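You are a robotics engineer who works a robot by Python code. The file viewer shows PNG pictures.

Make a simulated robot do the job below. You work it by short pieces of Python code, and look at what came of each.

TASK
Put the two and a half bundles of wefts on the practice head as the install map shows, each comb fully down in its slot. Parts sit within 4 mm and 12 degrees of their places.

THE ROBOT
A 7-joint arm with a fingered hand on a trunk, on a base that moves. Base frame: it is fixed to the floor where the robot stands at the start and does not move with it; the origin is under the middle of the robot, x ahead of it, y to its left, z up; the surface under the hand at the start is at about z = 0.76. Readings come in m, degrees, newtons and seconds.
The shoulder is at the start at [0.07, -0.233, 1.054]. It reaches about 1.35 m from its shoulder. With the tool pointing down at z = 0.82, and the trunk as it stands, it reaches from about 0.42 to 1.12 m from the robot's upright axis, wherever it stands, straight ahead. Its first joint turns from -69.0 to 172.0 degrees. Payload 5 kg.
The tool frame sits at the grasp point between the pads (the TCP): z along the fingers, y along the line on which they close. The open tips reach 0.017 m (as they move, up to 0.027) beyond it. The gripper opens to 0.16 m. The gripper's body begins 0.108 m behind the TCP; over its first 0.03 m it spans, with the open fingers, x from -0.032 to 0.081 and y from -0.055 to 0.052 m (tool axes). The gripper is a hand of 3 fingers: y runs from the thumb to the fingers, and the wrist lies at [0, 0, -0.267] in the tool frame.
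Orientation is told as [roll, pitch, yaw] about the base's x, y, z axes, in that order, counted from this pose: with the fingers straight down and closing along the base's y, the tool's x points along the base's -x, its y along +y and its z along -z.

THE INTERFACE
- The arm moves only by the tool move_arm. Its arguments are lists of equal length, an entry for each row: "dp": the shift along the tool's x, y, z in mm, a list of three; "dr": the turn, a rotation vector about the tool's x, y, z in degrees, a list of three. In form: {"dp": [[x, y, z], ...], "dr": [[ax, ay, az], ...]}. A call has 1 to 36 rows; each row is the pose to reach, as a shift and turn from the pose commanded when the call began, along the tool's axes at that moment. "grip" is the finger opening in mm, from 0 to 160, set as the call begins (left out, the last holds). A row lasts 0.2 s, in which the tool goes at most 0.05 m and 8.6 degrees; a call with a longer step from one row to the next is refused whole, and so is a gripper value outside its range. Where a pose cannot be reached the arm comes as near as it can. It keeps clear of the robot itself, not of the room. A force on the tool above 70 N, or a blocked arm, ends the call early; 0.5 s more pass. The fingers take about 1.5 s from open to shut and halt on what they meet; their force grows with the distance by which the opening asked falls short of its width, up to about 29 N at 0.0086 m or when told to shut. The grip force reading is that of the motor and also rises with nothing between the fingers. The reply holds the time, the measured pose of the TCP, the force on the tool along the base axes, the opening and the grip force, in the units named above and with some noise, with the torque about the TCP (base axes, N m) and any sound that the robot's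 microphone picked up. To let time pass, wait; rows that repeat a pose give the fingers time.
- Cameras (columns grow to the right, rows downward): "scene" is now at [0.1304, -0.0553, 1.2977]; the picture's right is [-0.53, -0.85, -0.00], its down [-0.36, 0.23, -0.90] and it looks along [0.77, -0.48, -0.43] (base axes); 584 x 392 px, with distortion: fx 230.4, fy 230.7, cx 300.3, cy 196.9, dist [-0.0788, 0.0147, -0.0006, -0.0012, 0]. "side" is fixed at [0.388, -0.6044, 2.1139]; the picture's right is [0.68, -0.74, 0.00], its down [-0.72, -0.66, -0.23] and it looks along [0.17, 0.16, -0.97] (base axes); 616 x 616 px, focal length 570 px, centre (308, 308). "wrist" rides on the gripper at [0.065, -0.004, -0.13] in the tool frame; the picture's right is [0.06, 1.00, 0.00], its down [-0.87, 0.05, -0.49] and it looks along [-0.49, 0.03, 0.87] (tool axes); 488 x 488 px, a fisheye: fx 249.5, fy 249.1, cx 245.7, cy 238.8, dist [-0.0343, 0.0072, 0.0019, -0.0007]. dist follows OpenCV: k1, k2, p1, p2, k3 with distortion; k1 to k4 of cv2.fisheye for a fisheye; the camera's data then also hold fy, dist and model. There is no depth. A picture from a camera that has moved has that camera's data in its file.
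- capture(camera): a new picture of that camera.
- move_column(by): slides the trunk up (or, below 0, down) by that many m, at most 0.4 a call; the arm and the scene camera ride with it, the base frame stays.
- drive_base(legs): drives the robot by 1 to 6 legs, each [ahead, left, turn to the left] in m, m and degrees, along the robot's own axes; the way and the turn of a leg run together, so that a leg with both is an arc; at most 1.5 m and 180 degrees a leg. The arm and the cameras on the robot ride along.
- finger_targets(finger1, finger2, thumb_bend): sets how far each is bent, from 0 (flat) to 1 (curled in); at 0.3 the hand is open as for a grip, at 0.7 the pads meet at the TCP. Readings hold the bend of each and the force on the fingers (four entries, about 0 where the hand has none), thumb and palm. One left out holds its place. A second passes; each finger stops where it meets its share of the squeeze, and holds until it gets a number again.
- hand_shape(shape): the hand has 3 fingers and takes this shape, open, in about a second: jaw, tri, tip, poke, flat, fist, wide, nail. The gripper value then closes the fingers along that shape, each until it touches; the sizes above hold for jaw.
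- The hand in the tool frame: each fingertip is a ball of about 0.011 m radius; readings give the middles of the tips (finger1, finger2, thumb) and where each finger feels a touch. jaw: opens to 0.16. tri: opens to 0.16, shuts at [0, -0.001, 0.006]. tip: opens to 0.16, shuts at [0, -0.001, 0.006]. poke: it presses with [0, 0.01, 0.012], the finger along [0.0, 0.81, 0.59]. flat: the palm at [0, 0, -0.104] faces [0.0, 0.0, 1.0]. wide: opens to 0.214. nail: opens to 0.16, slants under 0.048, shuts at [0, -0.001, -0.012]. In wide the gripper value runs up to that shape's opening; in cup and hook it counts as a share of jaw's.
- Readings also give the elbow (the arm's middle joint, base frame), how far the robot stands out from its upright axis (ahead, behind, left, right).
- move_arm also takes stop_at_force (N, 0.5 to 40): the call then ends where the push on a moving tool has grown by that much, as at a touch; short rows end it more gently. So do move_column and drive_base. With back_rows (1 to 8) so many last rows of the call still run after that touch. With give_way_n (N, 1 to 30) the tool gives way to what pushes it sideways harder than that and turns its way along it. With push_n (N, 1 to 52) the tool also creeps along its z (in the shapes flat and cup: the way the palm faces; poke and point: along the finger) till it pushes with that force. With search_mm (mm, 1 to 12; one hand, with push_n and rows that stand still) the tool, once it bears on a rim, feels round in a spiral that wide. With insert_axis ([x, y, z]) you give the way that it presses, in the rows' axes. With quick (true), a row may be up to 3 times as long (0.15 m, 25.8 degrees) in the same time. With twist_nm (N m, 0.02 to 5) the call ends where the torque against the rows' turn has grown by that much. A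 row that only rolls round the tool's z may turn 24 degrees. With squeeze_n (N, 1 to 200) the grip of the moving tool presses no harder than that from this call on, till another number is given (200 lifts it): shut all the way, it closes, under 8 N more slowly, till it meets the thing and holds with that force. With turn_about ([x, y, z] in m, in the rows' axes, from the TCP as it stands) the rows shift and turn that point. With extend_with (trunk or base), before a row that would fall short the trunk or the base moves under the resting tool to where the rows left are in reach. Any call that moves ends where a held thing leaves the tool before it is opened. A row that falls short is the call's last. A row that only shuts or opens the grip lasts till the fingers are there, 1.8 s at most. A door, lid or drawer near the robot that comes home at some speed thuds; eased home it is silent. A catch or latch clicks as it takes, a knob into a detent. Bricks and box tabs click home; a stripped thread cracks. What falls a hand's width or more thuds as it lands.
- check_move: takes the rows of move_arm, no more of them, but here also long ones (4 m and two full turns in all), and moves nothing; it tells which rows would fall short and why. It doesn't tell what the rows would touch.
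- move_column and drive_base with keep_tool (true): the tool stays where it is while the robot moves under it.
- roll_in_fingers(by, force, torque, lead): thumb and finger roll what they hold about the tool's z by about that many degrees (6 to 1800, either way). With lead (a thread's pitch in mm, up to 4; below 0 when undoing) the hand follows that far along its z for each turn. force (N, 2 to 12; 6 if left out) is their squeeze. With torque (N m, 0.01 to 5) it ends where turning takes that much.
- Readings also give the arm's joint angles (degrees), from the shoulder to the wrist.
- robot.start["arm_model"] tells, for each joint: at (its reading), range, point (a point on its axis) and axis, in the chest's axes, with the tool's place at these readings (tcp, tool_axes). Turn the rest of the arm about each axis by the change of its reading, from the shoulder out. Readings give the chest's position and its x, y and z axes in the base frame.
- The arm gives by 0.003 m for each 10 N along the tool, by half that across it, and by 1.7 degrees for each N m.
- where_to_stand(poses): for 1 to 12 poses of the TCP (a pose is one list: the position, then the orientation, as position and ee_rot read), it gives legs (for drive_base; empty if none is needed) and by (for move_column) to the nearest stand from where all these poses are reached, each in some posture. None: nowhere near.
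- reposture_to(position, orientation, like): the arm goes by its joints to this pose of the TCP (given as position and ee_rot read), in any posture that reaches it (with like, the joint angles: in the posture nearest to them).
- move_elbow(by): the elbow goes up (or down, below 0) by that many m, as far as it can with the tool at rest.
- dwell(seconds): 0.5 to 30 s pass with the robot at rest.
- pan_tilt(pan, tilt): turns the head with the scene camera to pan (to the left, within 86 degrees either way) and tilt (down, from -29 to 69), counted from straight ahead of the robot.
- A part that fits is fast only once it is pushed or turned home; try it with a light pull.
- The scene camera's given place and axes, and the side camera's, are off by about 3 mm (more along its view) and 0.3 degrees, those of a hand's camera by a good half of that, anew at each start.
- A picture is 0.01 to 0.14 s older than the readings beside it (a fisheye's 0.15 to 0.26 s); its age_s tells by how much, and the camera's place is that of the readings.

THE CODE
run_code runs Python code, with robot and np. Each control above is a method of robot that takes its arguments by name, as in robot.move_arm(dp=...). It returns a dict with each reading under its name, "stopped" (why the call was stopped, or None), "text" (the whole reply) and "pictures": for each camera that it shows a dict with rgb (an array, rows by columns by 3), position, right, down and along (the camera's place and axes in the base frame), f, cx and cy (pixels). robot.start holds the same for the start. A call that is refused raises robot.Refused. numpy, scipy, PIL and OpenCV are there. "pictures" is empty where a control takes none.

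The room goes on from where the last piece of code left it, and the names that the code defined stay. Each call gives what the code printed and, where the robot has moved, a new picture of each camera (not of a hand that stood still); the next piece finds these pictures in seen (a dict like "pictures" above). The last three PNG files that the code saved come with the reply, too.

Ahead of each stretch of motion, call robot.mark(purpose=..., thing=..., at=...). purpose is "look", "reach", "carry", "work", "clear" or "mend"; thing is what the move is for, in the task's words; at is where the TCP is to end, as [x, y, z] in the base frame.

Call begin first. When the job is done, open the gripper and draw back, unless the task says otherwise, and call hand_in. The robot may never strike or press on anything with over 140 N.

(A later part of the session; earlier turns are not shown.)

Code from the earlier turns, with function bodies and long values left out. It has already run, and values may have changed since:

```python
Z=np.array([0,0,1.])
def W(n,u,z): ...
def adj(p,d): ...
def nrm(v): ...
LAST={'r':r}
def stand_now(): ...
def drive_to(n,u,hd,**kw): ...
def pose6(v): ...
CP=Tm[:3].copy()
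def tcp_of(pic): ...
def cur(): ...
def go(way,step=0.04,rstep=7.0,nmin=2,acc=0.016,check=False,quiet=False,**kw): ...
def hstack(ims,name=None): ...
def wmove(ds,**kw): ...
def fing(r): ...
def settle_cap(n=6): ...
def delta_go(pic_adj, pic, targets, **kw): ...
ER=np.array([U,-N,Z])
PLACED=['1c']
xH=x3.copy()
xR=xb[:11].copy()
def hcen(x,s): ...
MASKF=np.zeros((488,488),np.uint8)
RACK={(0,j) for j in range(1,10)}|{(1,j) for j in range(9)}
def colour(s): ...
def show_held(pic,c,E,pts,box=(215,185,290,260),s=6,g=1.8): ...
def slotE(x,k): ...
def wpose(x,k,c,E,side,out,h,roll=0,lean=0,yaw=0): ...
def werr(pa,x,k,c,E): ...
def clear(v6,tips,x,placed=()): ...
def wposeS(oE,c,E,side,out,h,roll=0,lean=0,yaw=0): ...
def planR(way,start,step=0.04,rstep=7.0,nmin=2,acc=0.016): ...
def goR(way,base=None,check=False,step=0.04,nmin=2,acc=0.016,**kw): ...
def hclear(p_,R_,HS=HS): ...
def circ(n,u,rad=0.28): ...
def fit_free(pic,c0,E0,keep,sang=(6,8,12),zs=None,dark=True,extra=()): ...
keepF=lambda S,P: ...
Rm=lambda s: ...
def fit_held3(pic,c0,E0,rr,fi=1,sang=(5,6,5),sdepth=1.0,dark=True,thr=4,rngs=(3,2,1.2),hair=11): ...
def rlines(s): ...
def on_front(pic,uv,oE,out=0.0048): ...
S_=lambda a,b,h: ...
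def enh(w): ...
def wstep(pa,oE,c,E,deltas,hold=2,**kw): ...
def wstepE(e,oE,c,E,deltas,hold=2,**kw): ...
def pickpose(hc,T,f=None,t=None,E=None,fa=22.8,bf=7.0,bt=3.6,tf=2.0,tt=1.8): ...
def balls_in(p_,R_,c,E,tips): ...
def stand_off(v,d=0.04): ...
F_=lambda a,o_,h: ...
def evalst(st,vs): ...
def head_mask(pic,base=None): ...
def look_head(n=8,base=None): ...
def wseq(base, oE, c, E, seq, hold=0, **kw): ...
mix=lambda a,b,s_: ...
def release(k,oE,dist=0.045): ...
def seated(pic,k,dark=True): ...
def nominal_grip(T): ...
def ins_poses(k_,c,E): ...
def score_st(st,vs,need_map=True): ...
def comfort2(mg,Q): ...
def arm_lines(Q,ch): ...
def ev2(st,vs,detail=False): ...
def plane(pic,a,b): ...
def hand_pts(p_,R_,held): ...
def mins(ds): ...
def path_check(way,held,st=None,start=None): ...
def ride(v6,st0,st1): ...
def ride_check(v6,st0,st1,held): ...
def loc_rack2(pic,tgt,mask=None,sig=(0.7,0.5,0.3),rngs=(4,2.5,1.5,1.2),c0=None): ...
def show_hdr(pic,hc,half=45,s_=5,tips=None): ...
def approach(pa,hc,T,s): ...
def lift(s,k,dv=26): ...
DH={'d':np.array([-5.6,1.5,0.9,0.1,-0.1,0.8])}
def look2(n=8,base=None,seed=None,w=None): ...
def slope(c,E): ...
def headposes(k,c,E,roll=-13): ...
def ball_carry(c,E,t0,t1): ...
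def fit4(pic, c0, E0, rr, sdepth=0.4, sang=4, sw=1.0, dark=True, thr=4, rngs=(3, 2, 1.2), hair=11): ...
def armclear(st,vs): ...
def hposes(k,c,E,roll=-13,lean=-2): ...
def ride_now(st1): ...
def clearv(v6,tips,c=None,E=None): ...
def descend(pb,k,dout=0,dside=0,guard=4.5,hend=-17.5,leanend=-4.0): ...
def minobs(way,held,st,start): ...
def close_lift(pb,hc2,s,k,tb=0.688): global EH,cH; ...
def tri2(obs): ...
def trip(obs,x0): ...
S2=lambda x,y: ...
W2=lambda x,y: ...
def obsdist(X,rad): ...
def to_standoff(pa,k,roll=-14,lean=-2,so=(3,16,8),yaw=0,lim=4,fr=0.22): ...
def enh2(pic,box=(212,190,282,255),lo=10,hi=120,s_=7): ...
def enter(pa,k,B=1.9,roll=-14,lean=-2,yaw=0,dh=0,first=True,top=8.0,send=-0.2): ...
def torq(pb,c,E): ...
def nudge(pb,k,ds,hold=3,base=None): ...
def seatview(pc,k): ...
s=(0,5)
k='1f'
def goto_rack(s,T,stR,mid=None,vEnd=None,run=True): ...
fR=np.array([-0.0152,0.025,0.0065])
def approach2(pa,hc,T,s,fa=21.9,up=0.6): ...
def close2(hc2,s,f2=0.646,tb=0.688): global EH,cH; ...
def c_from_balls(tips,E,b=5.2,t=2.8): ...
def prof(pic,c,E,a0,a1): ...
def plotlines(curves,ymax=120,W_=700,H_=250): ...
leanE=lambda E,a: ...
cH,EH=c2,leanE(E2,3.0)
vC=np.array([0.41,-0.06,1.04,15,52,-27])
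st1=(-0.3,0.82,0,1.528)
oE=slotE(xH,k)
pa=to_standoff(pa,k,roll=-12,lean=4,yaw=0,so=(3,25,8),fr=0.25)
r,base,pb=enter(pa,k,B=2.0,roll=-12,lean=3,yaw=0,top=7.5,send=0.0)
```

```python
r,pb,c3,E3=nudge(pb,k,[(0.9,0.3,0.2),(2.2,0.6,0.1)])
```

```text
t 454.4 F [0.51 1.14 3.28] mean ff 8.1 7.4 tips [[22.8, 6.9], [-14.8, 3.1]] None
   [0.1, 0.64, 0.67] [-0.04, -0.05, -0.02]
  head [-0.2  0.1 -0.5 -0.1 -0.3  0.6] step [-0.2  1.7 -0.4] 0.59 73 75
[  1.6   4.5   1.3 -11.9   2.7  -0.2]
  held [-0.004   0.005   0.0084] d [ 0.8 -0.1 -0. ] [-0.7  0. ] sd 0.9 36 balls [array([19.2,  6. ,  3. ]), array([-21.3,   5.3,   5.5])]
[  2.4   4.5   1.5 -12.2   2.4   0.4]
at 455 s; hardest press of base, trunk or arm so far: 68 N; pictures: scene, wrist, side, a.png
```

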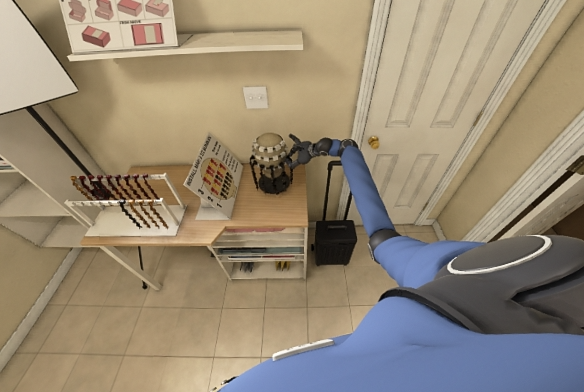

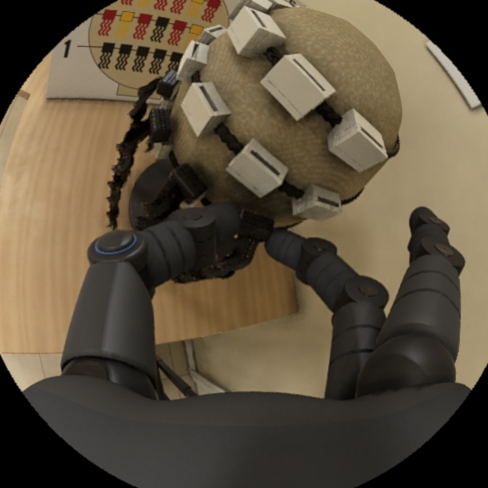

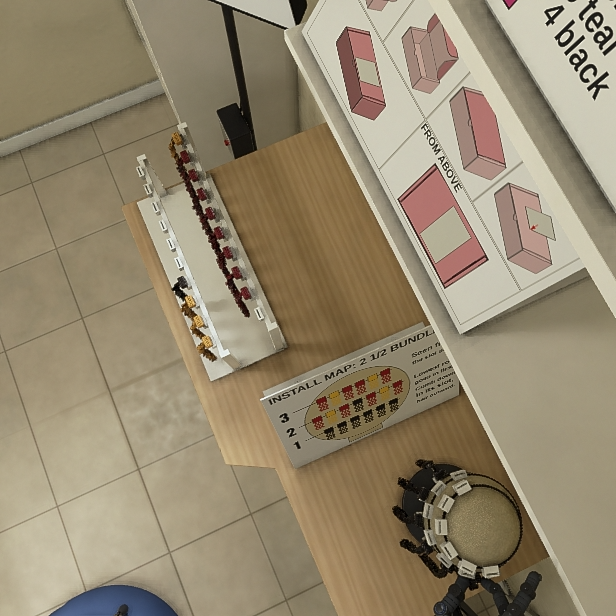

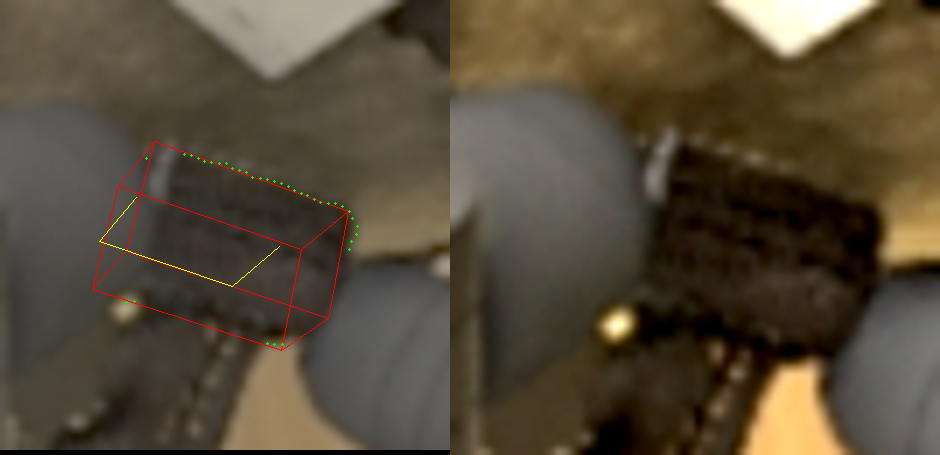

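```python
def retry(pb,k,outT,side=(2.6,0.7),hend=0.4,lift_=4.8,roll=None):
    e=werr(pb,xH,k,cH,EH); F=oE[1]@np.array(LAST['r']['mean force']); e0=e.copy(); e0[:3]-=F*0.33; sg=np.sign(-e[3]); ang=tuple(e[3:]) if roll is None else (roll,)+tuple(e[4:])
    b0=pose6(wposeS(oE,cH,EH,*e0))
    seq=[(e0[0]+0.3*(side[0]*sg-e0[0]),e0[1]+0.1*(outT-e0[1]),lift_-2.0),(side[0]*sg,e0[1]+0.6*(outT-e0[1]),lift_),(side[0]*sg,outT,lift_-0.4),(sg*(0.8*side[0]+0.2*side[1]),outT,0.55*lift_+0.45*hend),(sg*(0.45*side[0]+0.55*side[1]),outT,0.25*lift_+0.75*hend),(sg*side[1],outT,hend)]
    seq=[a+ang for a in seq]; print('  clear',min(clearv(wposeS(oE,cH,EH,*a),LAST['r']['fingertips']) for a in seq))
    r,base=wseq(b0,oE,cH,EH,seq,hold=3); print('  ',r['ft_torque'])
    pb=look2(); print(werr(pb,xH,k,cH,EH))
    c,E,pts=fit4(pb,cH,EH,r,sw=0.5,dark=colour(s)!='Y'); print(werr(pb,xH,k,c,E))
    hstack([show_held(pb,cH,EH,pts),enh2(pb,hi=100 if colour(s)!='Y' else 200)]).save('a.png')
    return r,pb,c,E
r,pb,c3,E3=retry(pb,k,2.0)
```

```text
clear (np.float64(5.0), '2:2g')
t 456.4 F [-0.36 -0.57 -0.75] mean ff 7.1 7.0 tips [[22.8, 6.9], [-14.3, 4.0]] None
   [0.01, -0.02, 0.02]
  head [ 0.3 -0.2 -1.3 -0.2 -0.3  0.6] step [ 0.5 -0.3 -0.7] 0.57 58 59
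[  1.4   1.7  -0.5 -12.    2.7  -0.1]
  held [-0.0041  0.0046  0.0084] d [ 0.4 -0.  -0.2] [-0.4 -0. ] sd 0.79 37 balls [array([19.6,  5.8,  3.2]), array([-20.4,   4.6,   5.2])]
[  1.8   1.7  -0.6 -12.1   2.5   0.2]
at 457 s; hardest press of base, trunk or arm so far: 68 N; pictures: scene, wrist, side, a.png
```

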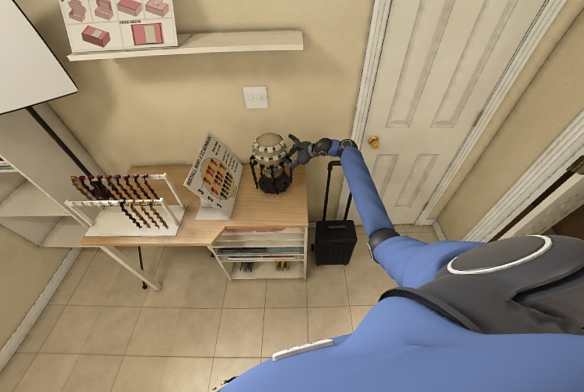

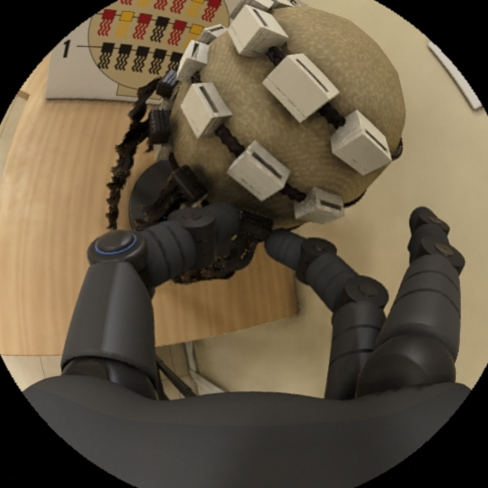

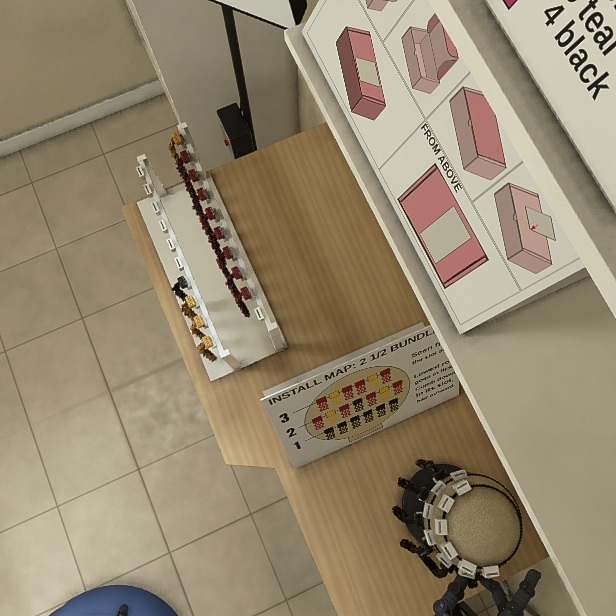

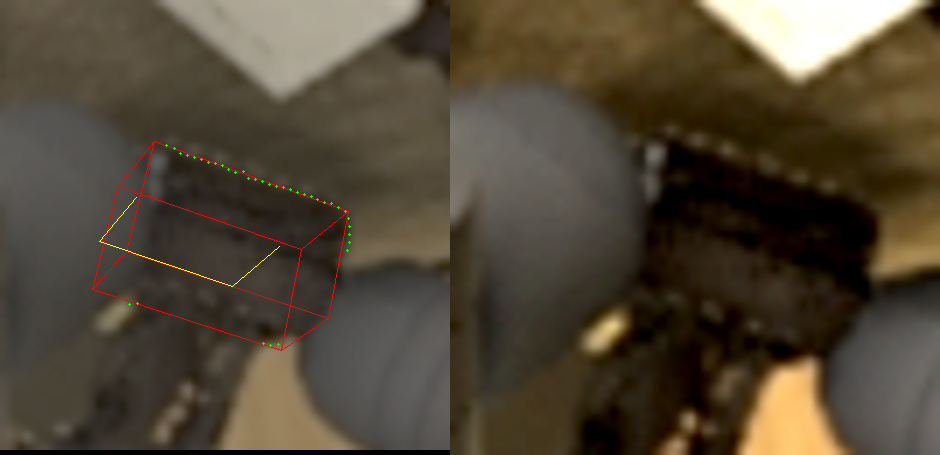

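```python
def descend(pb,k,dout=0,dside=0,guard=5,hend=-17,g=0.75):
    e=werr(pb,xH,k,cH,EH); s0,o0,h0,r0,l0,y0=e; seq=[]; sF,oF=s0+dside,o0+dout
    rF=-np.degrees(sF/22)*g; lF=-np.degrees((oF-0.2)/22)*g-0.5; print('  final roll, lean',round(rF,1),round(lF,1))
    for dh,fr in [(0.7,0.22),(1.7,0.45),(3.1,0.68),(5.0,0.87),(7.4,1),(10,1),(12,1),(13.5,1),(15,1),(16.5,1),(18,1),(19.5,1)]:
        if seq and seq[-1][2]<=hend: break
        seq.append((s0+dside*min(1,2*fr),o0+dout*min(1,2*fr),max(h0-dh,hend),r0+(rF-r0)*fr,l0+(lF-l0)*fr,y0*(1-fr)))
    print('  clear',min(clearv(wposeS(oE,cH,EH,*a),LAST['r']['fingertips']) for a in seq if a[2]>-15))
    r,base=wseq(tcp_of(pb),oE,cH,EH,seq,hold=2,stop_at_force=guard)
    pc=look2(); seatview(pc,k)
    return r,base,pc
r,base,pc=descend(pb,k,dout=-0.3,dside=-0.6)
```

```text
final roll, lean -1.6 -2.8
  clear (np.float64(5.0), 'T:head')
t 459.7 F [0.4  0.36 3.85] mean ff 7.4 8.2 tips [[22.1, 6.1], [-14.3, 4.0]] stopped in row 12: the force on the tool changed by as much as was asked; the commanded pose now lies on the row's line, as far along as the tool got
  head [-0.2  0.1 -0.3 -0.  -0.4  0.7] step [-0.5  0.3  1. ] 0.75 75 77
[  1.1   1.6 -14.3  -1.8  -2.8   0.1]
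at 460 s; hardest press of base, trunk or arm so far: 68 N; pictures: scene, wrist, side, a.png
```

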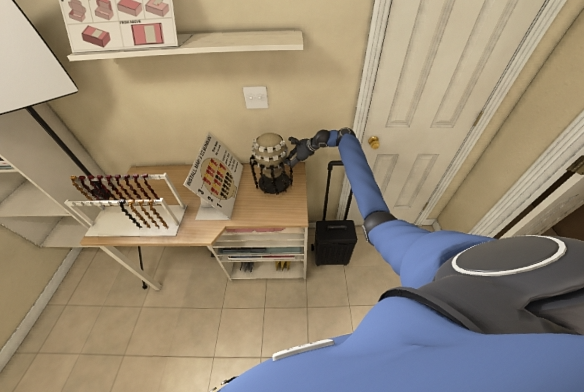

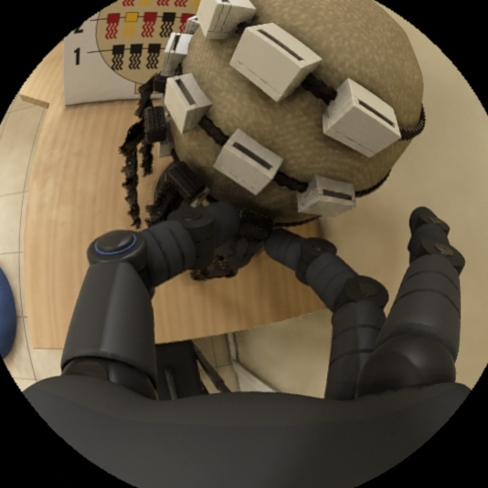

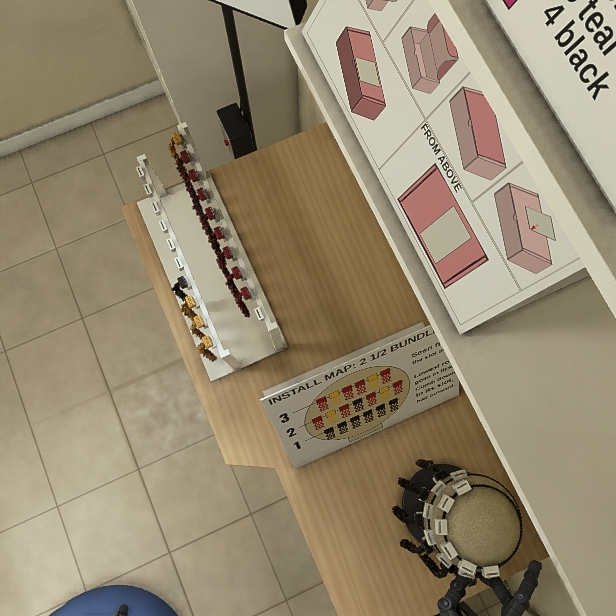

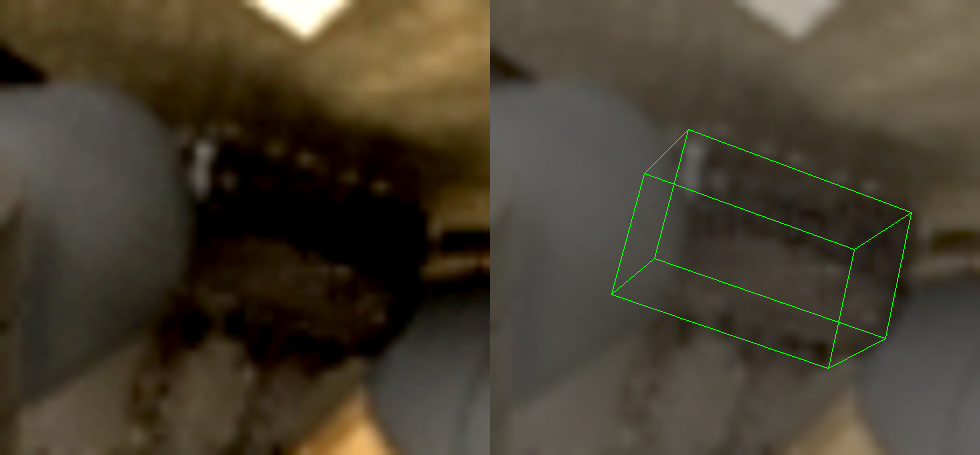

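```python
def release(k,oE,dist=0.045,f2=0.635,tb=0.651,up=0.45):
    p_,R_=cur(); d=nrm(oE[1][1]+up*Z)
    robot.mark(purpose='clear',thing='weft in slot '+k,at=[float(x) for x in p_+d*dist])
    r=robot.finger_targets(finger2=f2,thumb_bend=tb); LAST['r']=r; print('open',r['finger forces'],r['fingertips'][1:])
    r=wmove([d*dist*s_ for s_ in (0.12,0.4,0.75,1)]); return r
r=release(k,oE); PLACED.append(k)
pb=look2(10,MASKF)
hstack([seated(pb,'1f'),seated(pb,'1e')]).save('a.png')
s=(0,6); k='2d'; T=52
goto_rack(s,T,(-0.35,-0.35,0,1.528),mid=[[0.66,0.88,1.02,35,50,-23]],run=False)
```

```text
open [0.0, 0.0, 0.0, 0.1, 0.0, 0.0] [[-0.0149, 0.0251, 0.0071], [0.0001, -0.0221, 0.0048]]
t 462.0 nuz [0.7538 0.7921 0.9931] F [0.4, 0.0, 0.8] w 0.1232 ff 0.1 q [31.3, 24.0, 7.9, 72.3, -73.8, -37.0, 95.4] stop None
  head [ 1.4 -0.1 -2.1  0.1 -0.5  0.6] step [ 1.6 -0.1 -1.8] 0.62 92 97
  seat 1f [-0.6  0.4  1.7] 1.27 56
  seat 1e [0.5 0.6 2. ] 0.97 46
vC [  0.461   1.161   1.03   -5.013  51.463 -22.034] margins [ 7. 20. 21. 21. 21.]
  head clear (np.float64(38.3), '2:h1f')
  hand {'head': 32} arm [{}, {}, {}] margin [ 6. 16. 16. 16. 16.] best 16.0
  ride hand {'rackF': 33} arm {} ends [  0.412  -0.006   1.03   -5.713  51.463 -22.034]
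at 462 s; hardest press of base, trunk or arm so far: 68 N; pictures: scene, wrist, side, a.png
```

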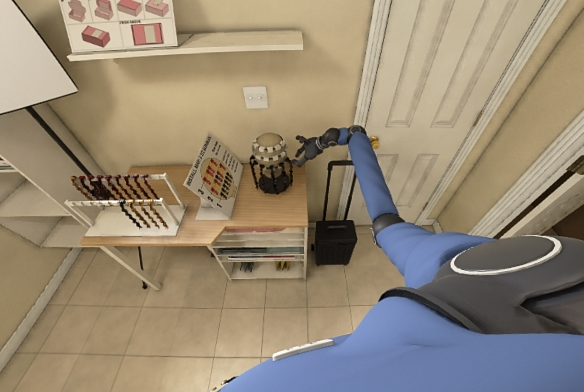

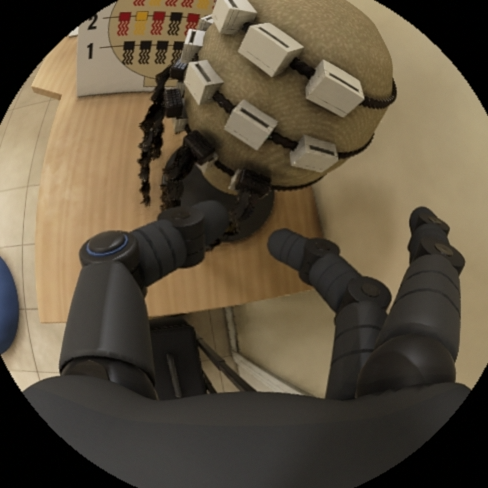

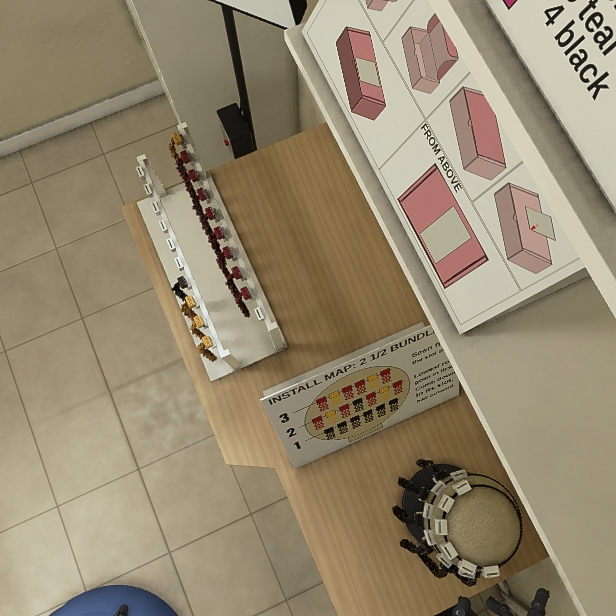

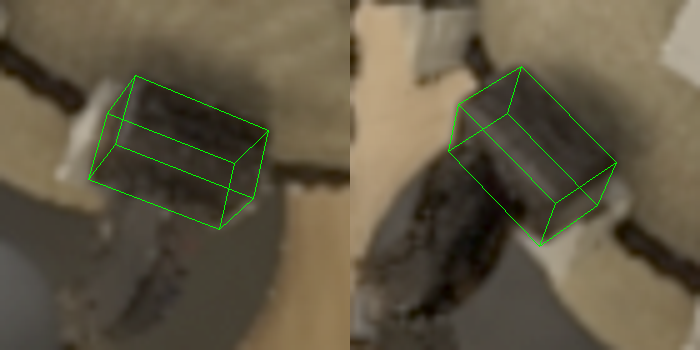

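```python
vG=pickpose(hcen(xR,s),T)
pa,hc=goto_rack(s,T,(-0.36,-0.35,0,1.528),mid=[[0.66,0.88,1.02,35,50,-23]],vEnd=np.r_[0.398,vG[1]-0.003,1.035,vG[3:]])
```

```text
vC [  0.457   1.161   1.035  -5.013  51.463 -22.034] margins [ 8. 21. 22. 22. 21.]
  head clear (np.float64(38.3), '2:h1f')
  hand {'head': 32} arm [{}, {}, {}] margin [ 7. 16. 15. 15. 15.] best 16.0
  ride hand {'rackF': 46} arm {} ends [  0.398  -0.006   1.035  -5.713  51.463 -22.034]
t 466.1 nuz [0.4561 1.1606 1.0359] F [-0.3, -0.4, 0.2] w 0.1232 ff 0.0 q [-16.9, 11.8, 38.5, 129.9, -41.1, -63.1, 117.3] stop None
   rows 16 err [-0.8 -0.9  0.9  0.3 -0.1  0. ]
  ride arm (real elbow) {}
t 472.2 nuz [ 0.3965 -0.014   1.0364] F [0.6, 0.9, -0.6] w 0.1232 ff 0.1 q [-16.9, 11.8, 38.6, 129.9, -41.2, -63.0, 117.3] stop None
stand [-0.363 -0.356  0.4    1.528]
t 473.7 nuz [ 0.4422 -0.0055  1.0066] F [-0.2, 0.0, -0.5] w 0.1232 ff 0.1 q [-14.2, 12.6, 35.8, 123.1, -31.7, -61.1, 108.4] stop None
   rows 5 err [-1.  -2.1 -0.3  0.5 -0.3  0.4]
  rack [-1.7  1.   2.2  0.1  0.3  0.3  0.3  0.5  0.4] 0.83 9
[0.4842 0.0009 0.9834] [[0.0158, 0.115, -0.007], [-0.0154, 0.0243, 0.0058], [0.0001, -0.0221, 0.0048]]
[array([19. , 46.6, 20.4]), array([-29.9,  44.9,  18.9])]
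at 474 s; hardest press of base, trunk or arm so far: 68 N; pictures: scene, wrist, side, a.png
```

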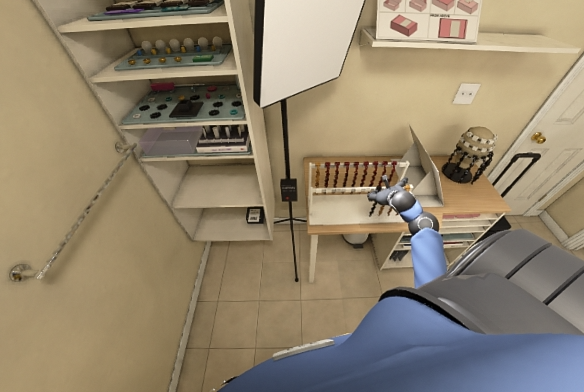

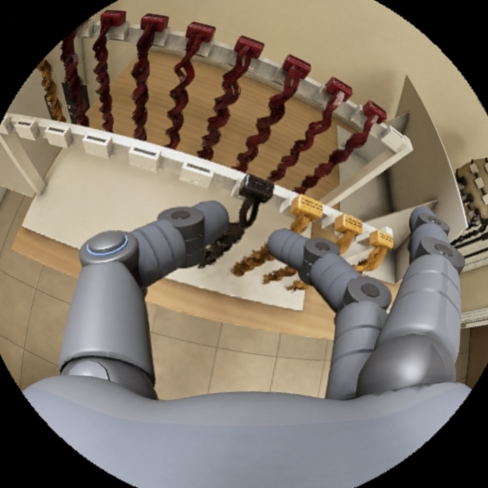

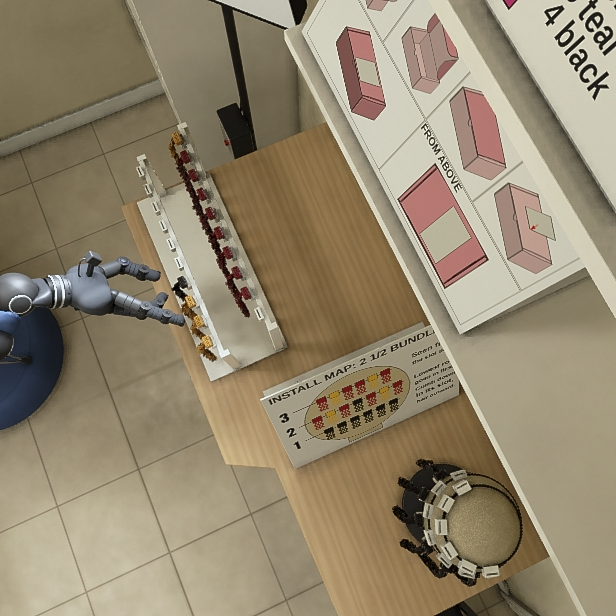

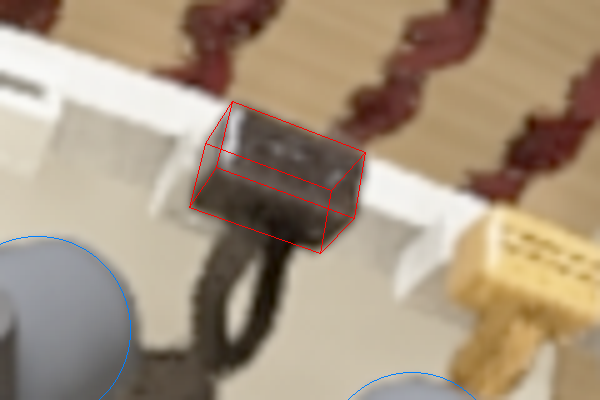

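```python
def approach3(pa,hc,T,s,off=(-1.1,-1.1,0.4)):
    vG=pickpose(hc+np.array(off)*1e-3@ER,T,f=fR,bf=6.3,bt=3.6,tf=1.5,tt=2.3,fa=21.9)
    r=delta_go(pa,None,[stand_off(vG,0.015),vG],step=0.014,acc=0.012); print('  ff',r['finger forces'])
    w=settle_cap(8); pb,hc2=loc_rack2(w,s,c0=hc,sig=(0.5,0.4,0.2)); B=balls_in(*tcp_of(pb),hc2,ER,[fR,r['fingertips'][2]]); print('  balls',B)
    show_hdr(pb,hc2,tips=[None,fR,r['fingertips'][2]]).save('a.png')
    return pb,hc2,B
pb,hc2,Bl=approach3(pa,hc,T,s)
```

```text
t 474.9 nuz [ 0.4817 -0.0023  0.9895] F [-1.9, 1.0, -0.1] w 0.1232 ff 1.2 q [-11.9, 14.0, 33.5, 118.0, -26.2, -58.6, 104.4] stop None
  ff [0.0, 2.1, 0.1, 0.0, 0.1, 0.0]
  rack [ 0.1  3.3  1.6  0.1  0.2 -0.1 -2.1 -0.9  0.7] 0.73 7
  balls [array([21.7,  7.4,  1.9]), array([-27.8,   6.1,   0.9])]
at 476 s; hardest press of base, trunk or arm so far: 68 N; pictures: scene, wrist, side, a.png
```

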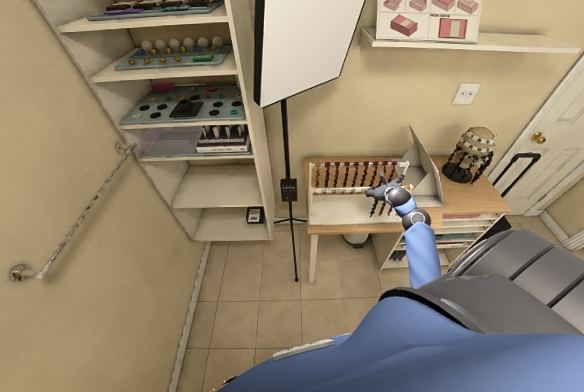

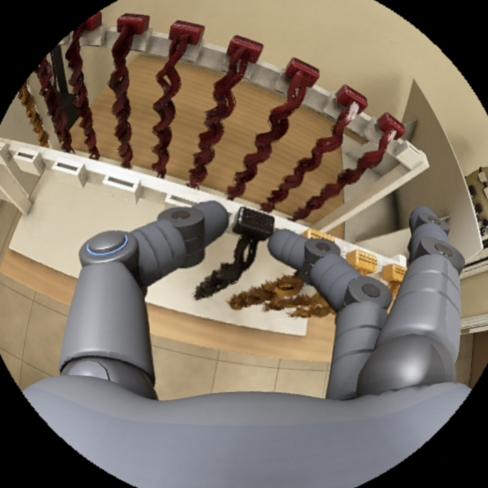

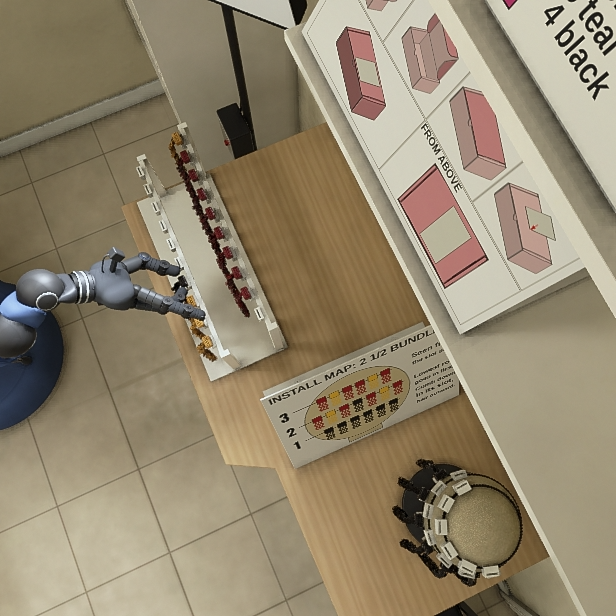

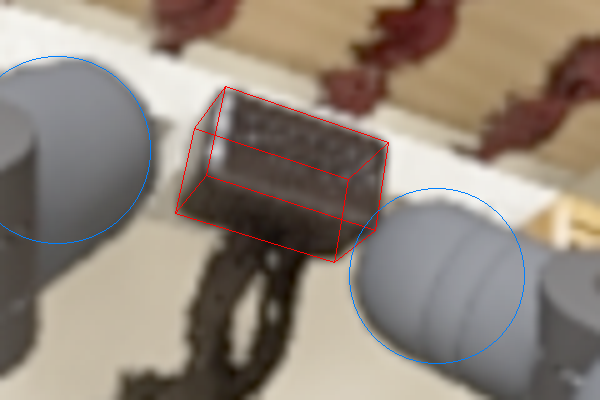

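```python
NAME={'K':'black','R':'red','Y':'yellow'}
def leanchk(p0,c0,E0,p1,c1,E1):
    hi=110 if colour(s)=='K' else 255
    return hstack([plotlines([(prof(p0,c0,E0,-4,6),'blue'),(prof(p1,c1,E1,-4,6),'red')],hi,400,200),plotlines([(prof(p0,c0,E0,6,8.5),'blue'),(prof(p1,c1,E1,6,8.5),'red')],255,400,200)])
def grip_lift(pb,hc2,hc,s,k,f2=0.648,tb=0.69,tail=None):
    global cH,EH
    dk=colour(s)!='Y'
    r=robot.finger_targets(finger2=f2,thumb_bend=tb); LAST['r']=r; fing(r); print('  ',r['wrist_force'],r['bend'])
    w0=settle_cap(8); pc,_=loc_rack2(w0,s,c0=hc,sig=(0.01,0.01,0.01)); p_,R_=tcp_of(pc); E0=ER@R_
    c0=R_.T@(hc-p_); cb=c_from_balls(r['fingertips'],E0); c0=c0+E0[0]*((cb-c0)@E0[0])*0.6
    c0,E0,pts=fit4(w0,c0,E0,r,sw=0.5,sdepth=0.2,rngs=(4,3,2,1.2),dark=dk); im=show_held(w0,c0,E0,pts,g=1.8 if dk else 1.0); cH,EH=c0,E0
    if min(r['finger forces'][1],r['finger forces'][4])<3.0: im.save('a.png'); print('NOT LIFTED'); return
    robot.mark(purpose='carry',thing=NAME[colour(s)]+' weft to slot '+k,at=[float(x) for x in W(*wpose(xH,k,cH,EH,0,0,-15)[:3])])
    r=wmove([S_(0,0,2),S_(0,0,6),S_(0,0,9)]); fing(r)
    if min(r['finger forces'][1],r['finger forces'][4])<5.5:
        r=robot.finger_targets(finger2=f2+0.002,thumb_bend=tb+0.002); LAST['r']=r; fing(r)
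        if min(r['finger forces'][1],r['finger forces'][4])<3.5: im.save('a.png'); print('WEAK'); return
    r=wmove(tail or [S_(0,0,4),S_(0,0,10),S_(0,4,15),S_(0,12,19),S_(0,18,21)]); fing(r); RACK.discard(s)
    w=settle_cap(10); cb=c_from_balls(r['fingertips'],E0); c1=c0+E0[0]*((cb-c0)@E0[0])*0.6
    c,E,pts=fit4(w,c1,E0,r,sw=0.5,dark=dk,rngs=(4,3,2,1.2)); c,E,pts=fit4(w,c,E,r,sw=0.5,dark=dk); cH,EH=c,E
    hstack([im,show_held(w,c,E,pts,g=1.8 if dk else 1.0)]).save('a.png'); leanchk(w0,c0,E0,w,c,E).save('b.png'); return (w0,c0,E0,w)
res=grip_lift(pb,hc2,hc,s,k)
```

```text
{'finger forces': [0.0, 14.2, 0.0, 0.0, 9.9, 0.1], 'fingertips': [[0.0158, 0.115, -0.007], [-0.0142, 0.0258, 0.0067], [0.0002, -0.013, 0.0037]]}
   [-1.7, 3.6, 1.2] [0.1, 0.63, 0.69]
  rack [-4.8  1.2 -0.2  0.1 -0.5  1.  -0.  -0.   0. ] 1.04 7
  held [-0.0023  0.0033  0.0091] d [-2.1 -0.5 -0.3] [-0.3 -0.2] sd 0.91 50 balls [array([24. ,  6.6,  3.5]), array([-17.5,   6.2,   5.2])]
t 478.6 nuz [ 0.4823 -0.0033  0.9968] F [-0.3, -0.1, -1.6] w 0.1145 ff 5.9 q [-11.3, 14.0, 34.0, 118.5, -27.9, -59.3, 105.5] stop None
    {'finger forces': [0.1, 5.8, 0.0, 0.0, 5.9, 0.0], 'fingertips': [[0.0158, 0.115, -0.007], [-0.0142, 0.0258, 0.0067], [0.0002, -0.013, 0.0037]]}
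t 480.2 nuz [ 0.4642 -0.0044  1.0182] F [1.2, -0.5, -0.3] w 0.1137 ff 5.6 q [-11.7, 13.4, 36.3, 121.9, -33.4, -61.2, 109.5] stop None
    {'finger forces': [0.1, 5.6, 0.0, 0.0, 5.6, 0.1], 'fingertips': [[0.0158, 0.115, -0.007], [-0.0148, 0.0263, 0.007], [-0.0003, -0.0121, 0.0034]]}
  held [-0.0027  0.0082  0.0092] d [ 2.3 -0.5  0.9] [-1.3 -0.1] sd 1.02 38 balls [array([19.8,  7.6,  1.9]), array([-21.3,   6.7,   4.5])]
  held [-0.0027  0.0082  0.0091] d [0.  0.1 0. ] [-0.9 -0.1] sd 1.03 37 balls [array([19.7,  7.8,  1.7]), array([-21.4,   6.4,   4.6])]
at 481 s; hardest press of base, trunk or arm so far: 68 N; pictures: scene, wrist, side, a.png, b.png
```

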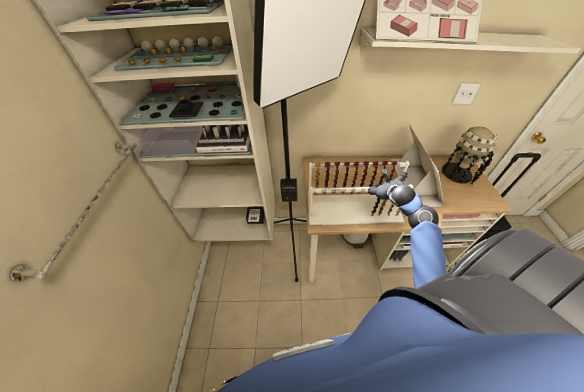

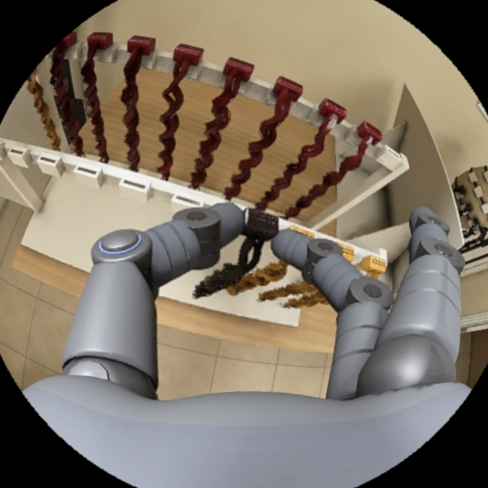

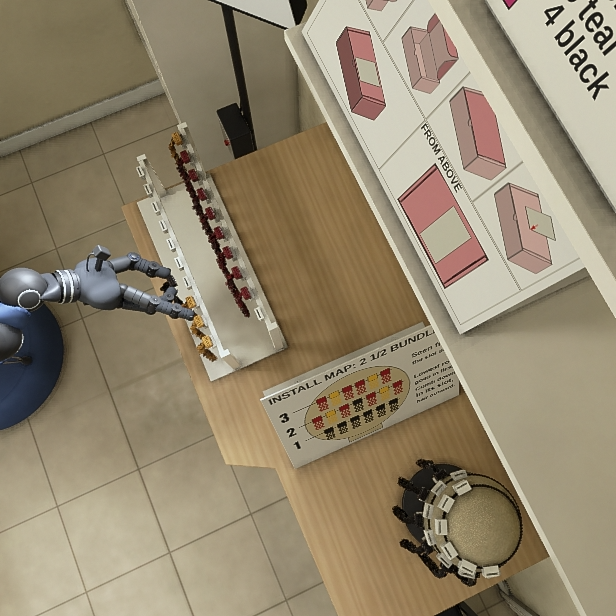

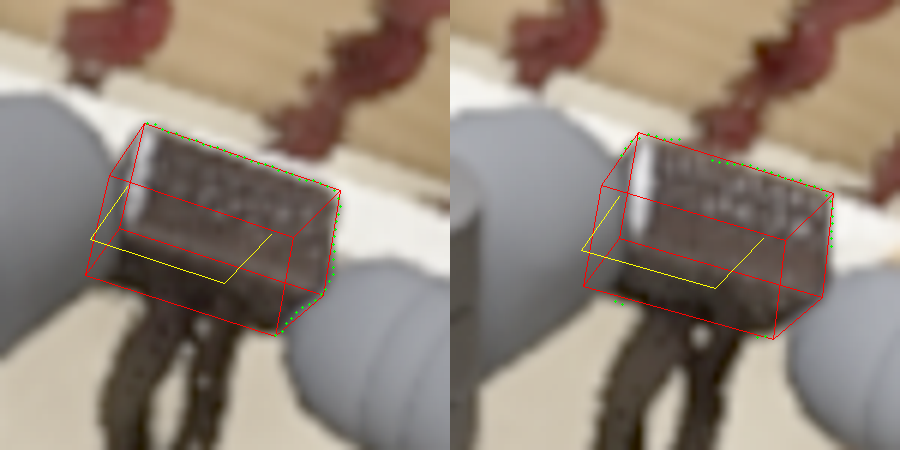

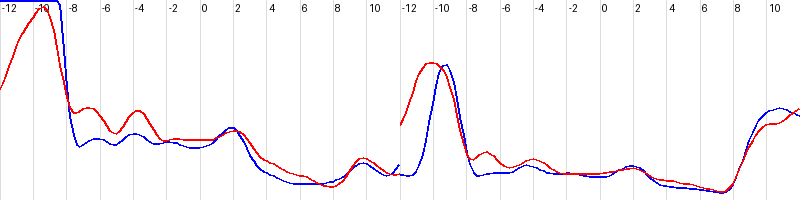

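```python
p_,R_=tcp_of(pb); cpre=R_.T@(hc2-p_); vd=nrm(cH-CP); print(cpre.round(4),cH.round(4),(cpre-cH)@vd*1e3)
cH=cH+0.7*((cpre-cH)@vd)*vd; tips=LAST['r']['fingertips']
def survey(k,stands,rolls=((-13,0),(13,0))):
    for roll,lean in rolls:
        hp=hposes(k,cH,EH,roll,lean); print(roll,lean,np.round(hp[1],3),clear(wpose(xH,k,cH,EH,2.5*np.sign(-roll),2,5,roll,lean),tips,xH,PLACED),'||',clear(hp[2],tips,xH,PLACED))
        for st1 in stands: print('  ',st1,armclear(st1+(1.528,),hp))
survey(k,[(-0.36,-0.35,0),(-0.33,-0.2,0),(-0.33,-0.1,0),(-0.33,0.0,0),(-0.33,0.1,0),(-0.25,-0.2,0)])
```

```text
[-0.0023  0.0052  0.0083] [-0.0027  0.0082  0.0091] -1.102075402951997
-13 0 [  0.711   0.634   1.047 -21.674  55.33  -35.26 ]  56.3 3e   |  13.0 3d   |  13.7 3c   ||  37.1 3e   |   4.5 2d   |   6.2 2d  
   (-0.36, -0.35, 0) -50 head202 | -50 head202 | -50 head202 | -50 head202
   (-0.33, -0.2, 0)  34 head191 |  33 head191 |  34 head191 |  34 head191
   (-0.33, -0.1, 0)  38 head191 |  42 head191 |  43 head191 |  28 head191
   (-0.33, 0.0, 0)  32 head191 |  40 head191 |  38 head191 |  22 head191
   (-0.33, 0.1, 0)  27 head191 |  37 head191 |  34 head191 |  17 head191
   (-0.25, -0.2, 0)  34 head191 |  36 head191 |  40 head191 |  33 head191
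13 0 [ 0.709  0.646  1.051 -2.548 52.984 -3.164]  48.4 3e   |  14.8 3d   |  11.8 3c   ||  37.1 3e   |   4.5 2d   |   6.2 2d  
   (-0.36, -0.35, 0) -50 head217 | -50 head221 | -50 head221 | -50 head219
   (-0.33, -0.2, 0)  27 head191 |  27 head191 |  29 head191 |  25 head191
   (-0.33, -0.1, 0)  30 head191 |  34 head191 |  32 head191 |  19 head191
   (-0.33, 0.0, 0)  31 head191 |  35 head191 |  27 head191 |  14 head191
   (-0.33, 0.1, 0)  33 head191 |  37 head191 |  23 head191 |   9 head191
   (-0.25, -0.2, 0)  22 head191 |  28 head191 |  36 head191 |  24 head191
at 481 s; hardest press of base, trunk or arm so far: 68 N; pictures: none, as the robot has not moved
```

```python
def carry(k,st1,way,roll=-13,lean=1,so=(3,18,9),far=False):
    global oE
    oE=slotE(xH,k); st0=stand_now(); path_check(way,True); ride_check(way[-1],st0,st1,True)
    r=go(way,check=True,step=0.045)
    if ride_now(st1)<0.03: raise RuntimeError('arm too close')
    r=drive_to(*st1[:3]); fing(r)
    if far: pa=adj(settle_cap(6),DH['d'])
    else: pa=look2(seed=[-2,0,0,0,0,0.4])
    print(werr(pa,xH,k,cH,EH)); return pa
st1=(-0.33,-0.13,0,1.528)
way=[[0.425,0.015,1.04,-7,52,-23],[0.405,0.15,1.06,-12,53,-27],[0.44,0.37,1.075,-18,54,-32]]
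pa=carry(k,st1,way)
pa=to_standoff(pa,k,roll=-13,lean=0,so=(3,12,9))
```

```text
hand {'rackF': -3} arm [{}, {}, {}] margin [ 9. 18. 18. 18.  4.] best 18.0
  ride hand {} arm {} ends [  0.468   0.601   1.075 -18.4    54.    -32.   ]
t 484.0 nuz [0.4387 0.3719 1.075 ] F [-0.2, -0.7, -0.4] w 0.1136 ff 5.6 q [-20.3, 29.6, 63.1, 104.9, -50.6, -44.4, 115.2] stop None
   rows 13 err [ 0.2  2.1 -1.5  0.2  0.1  0.3]
  ride arm (real elbow) {}
t 486.6 nuz [0.4689 0.5969 1.0751] F [0.4, -1.2, -0.1] w 0.1136 ff 5.2 q [-20.3, 29.6, 63.1, 105.0, -50.5, -44.5, 115.2] stop None
stand [-0.326 -0.133  0.1    1.528]
    {'finger forces': [0.1, 5.6, 0.1, 0.2, 5.6, 0.0], 'fingertips': [[0.0158, 0.115, -0.007], [-0.0148, 0.0263, 0.007], [-0.0003, -0.0121, 0.0034]]}
  head [-4.2 -3.2  0.1 -0.1  0.2  0.4] step [-2.2 -3.2  0.1] 0.56 102 107
[ -4.2 247.9  27.3 -10.2  -0.5   2.1]
  clear (np.float64(19.1), 'W:3c')
  arm  23 head214 |  32 head214 |  35 head214 |  20 head214
  hand {'head': -1}
t 489.7 nuz [0.7017 0.6342 1.0562] F [0.4, 0.2, -0.5] w 0.1136 ff 4.7 q [-1.7, 43.7, 41.1, 76.9, -28.6, -42.1, 101.1] stop None
    {'finger forces': [0.0, 5.4, 0.0, 0.1, 5.4, 0.1], 'fingertips': [[0.0158, 0.115, -0.007], [-0.0148, 0.0263, 0.007], [0.0004, -0.0125, 0.0027]]}
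  head [-4.4 -0.8  0.6 -0.3 -0.2  0.7] step [-0.1  2.5  0.5] 0.42 67 68
[  3.6  12.4   9.  -12.8   0.6   0.2]
  held [-0.0024  0.0082  0.0084] d [ 0. -0.  0.] [-0.3 -0.2] sd 0.72 42 balls [array([19.8,  7.6,  1. ]), array([-21.9,   6.1,   4.7])]
at 490 s; hardest press of base, trunk or arm so far: 68 N; pictures: scene, wrist, side, a.png
```

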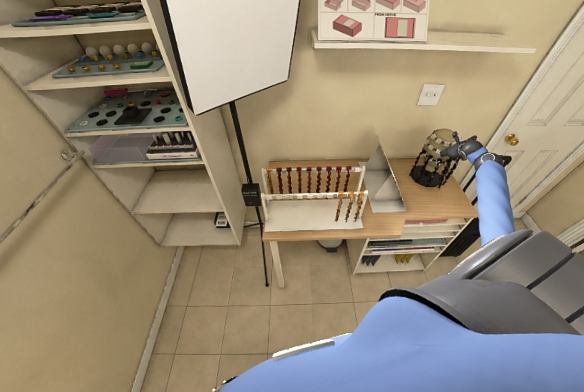

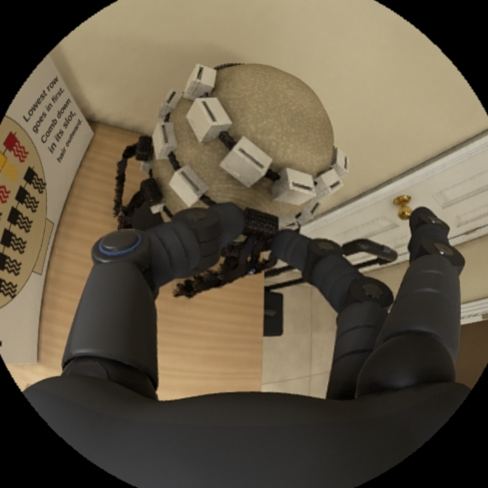

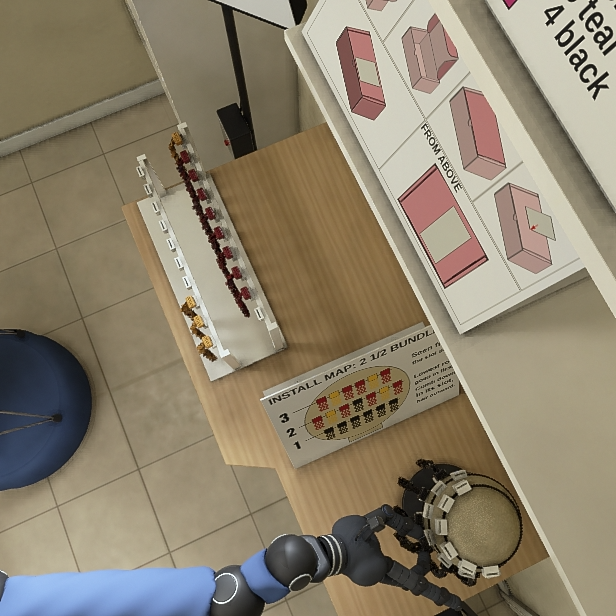

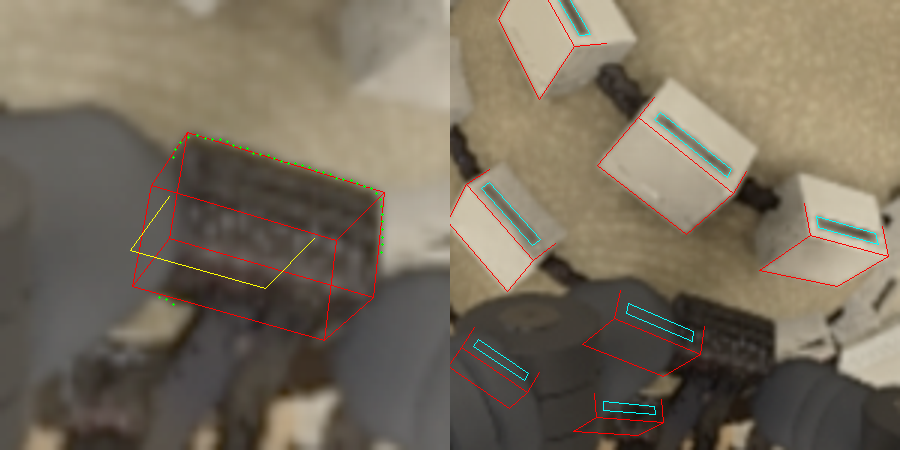

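```python
robot.mark(purpose='carry',thing='black weft into slot 2d',at=[float(x) for x in W(*wpose(xH,k,cH,EH,0,0,-15)[:3])])
r,base,pb=enter(pa,k,B=1.5,roll=-13,lean=0,top=8.3,send=0.2)
```

```text
clear (np.float64(12.0), '2:3d')
t 491.9 F [0.85 0.23 0.82] mean ff 6.0 4.9 tips [[26.3, 7.0], [-12.5, 2.7]] None
  head [-5.2 -0.1 -0.5 -0.5 -0.3  0.7] step [-0.8  0.7 -1.1] 0.54 75 76
[  1.1   1.5  -0.4 -13.5  -0.2   0.3]
  held [-0.0024  0.0085  0.0083] d [ 0.3 -0.   0.2] [-0.6 -0. ] sd 0.79 45 balls [array([19.5,  7.6,  0.8]), array([-22.2,   6. ,   4.7])]
[  1.4   1.5  -0.1 -13.8  -0.4   0.8]
at 492 s; hardest press of base, trunk or arm so far: 68 N; pictures: scene, wrist, side, a.png
```

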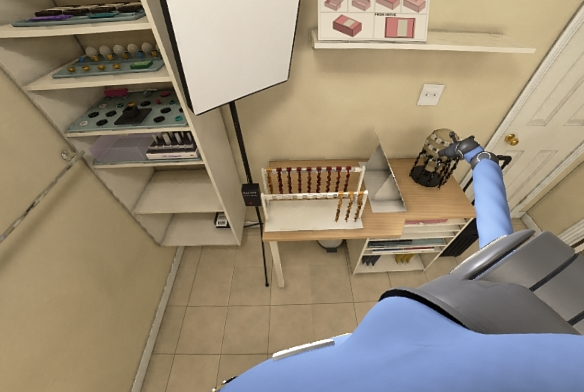

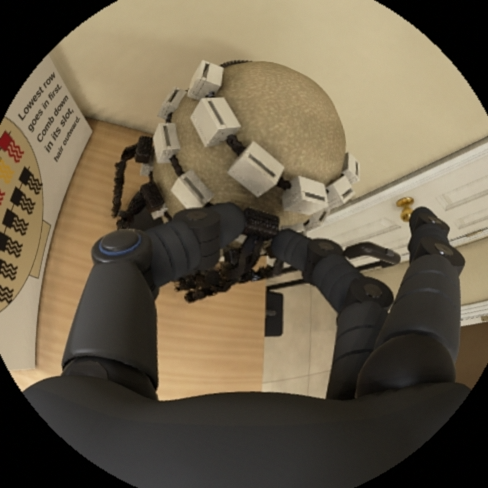

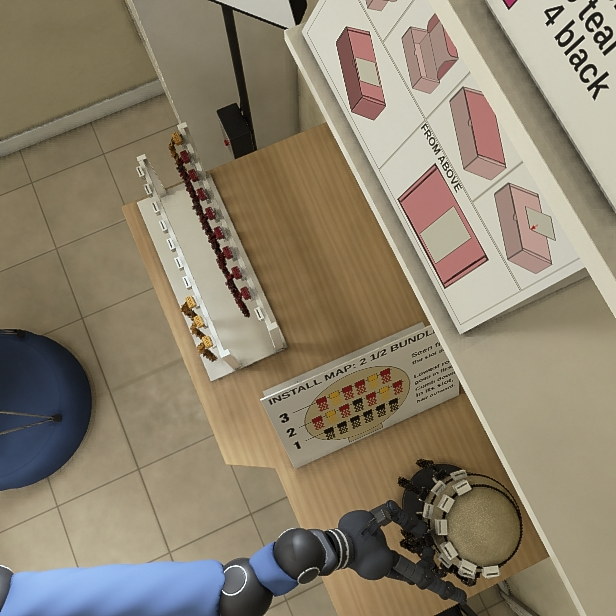

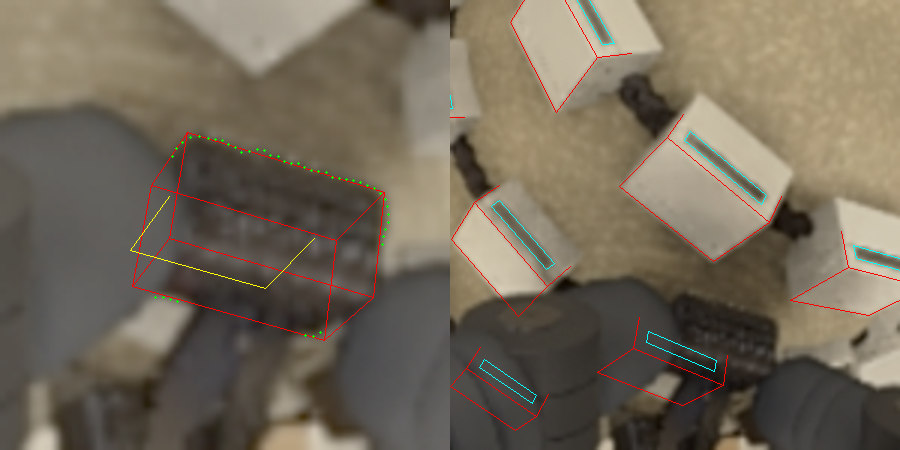

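```python
r,base,pc=descend(pb,k,dout=0.0,dside=0.3)
```

```text
final roll, lean -2.7 -3.0
  clear (np.float64(5.2), '2:2d')
t 494.7 F [-1.84  2.81  2.8 ]  ff 6.4 7.0 tips [[26.9, 5.9], [-12.5, 2.7]] stopped in row 11: the force on the tool changed by as much as was asked; the commanded pose now lies on the row's line, as far along as the tool got
  head [-3.6  0.4 -1.3 -0.3 -0.3  0.6] step [ 1.6  0.5 -0.8] 0.45 70 70
[  0.8   1.  -13.5  -2.5  -2.7  -0.2]
at 495 s; hardest press of base, trunk or arm so far: 68 N; pictures: scene, wrist, side, a.png
```

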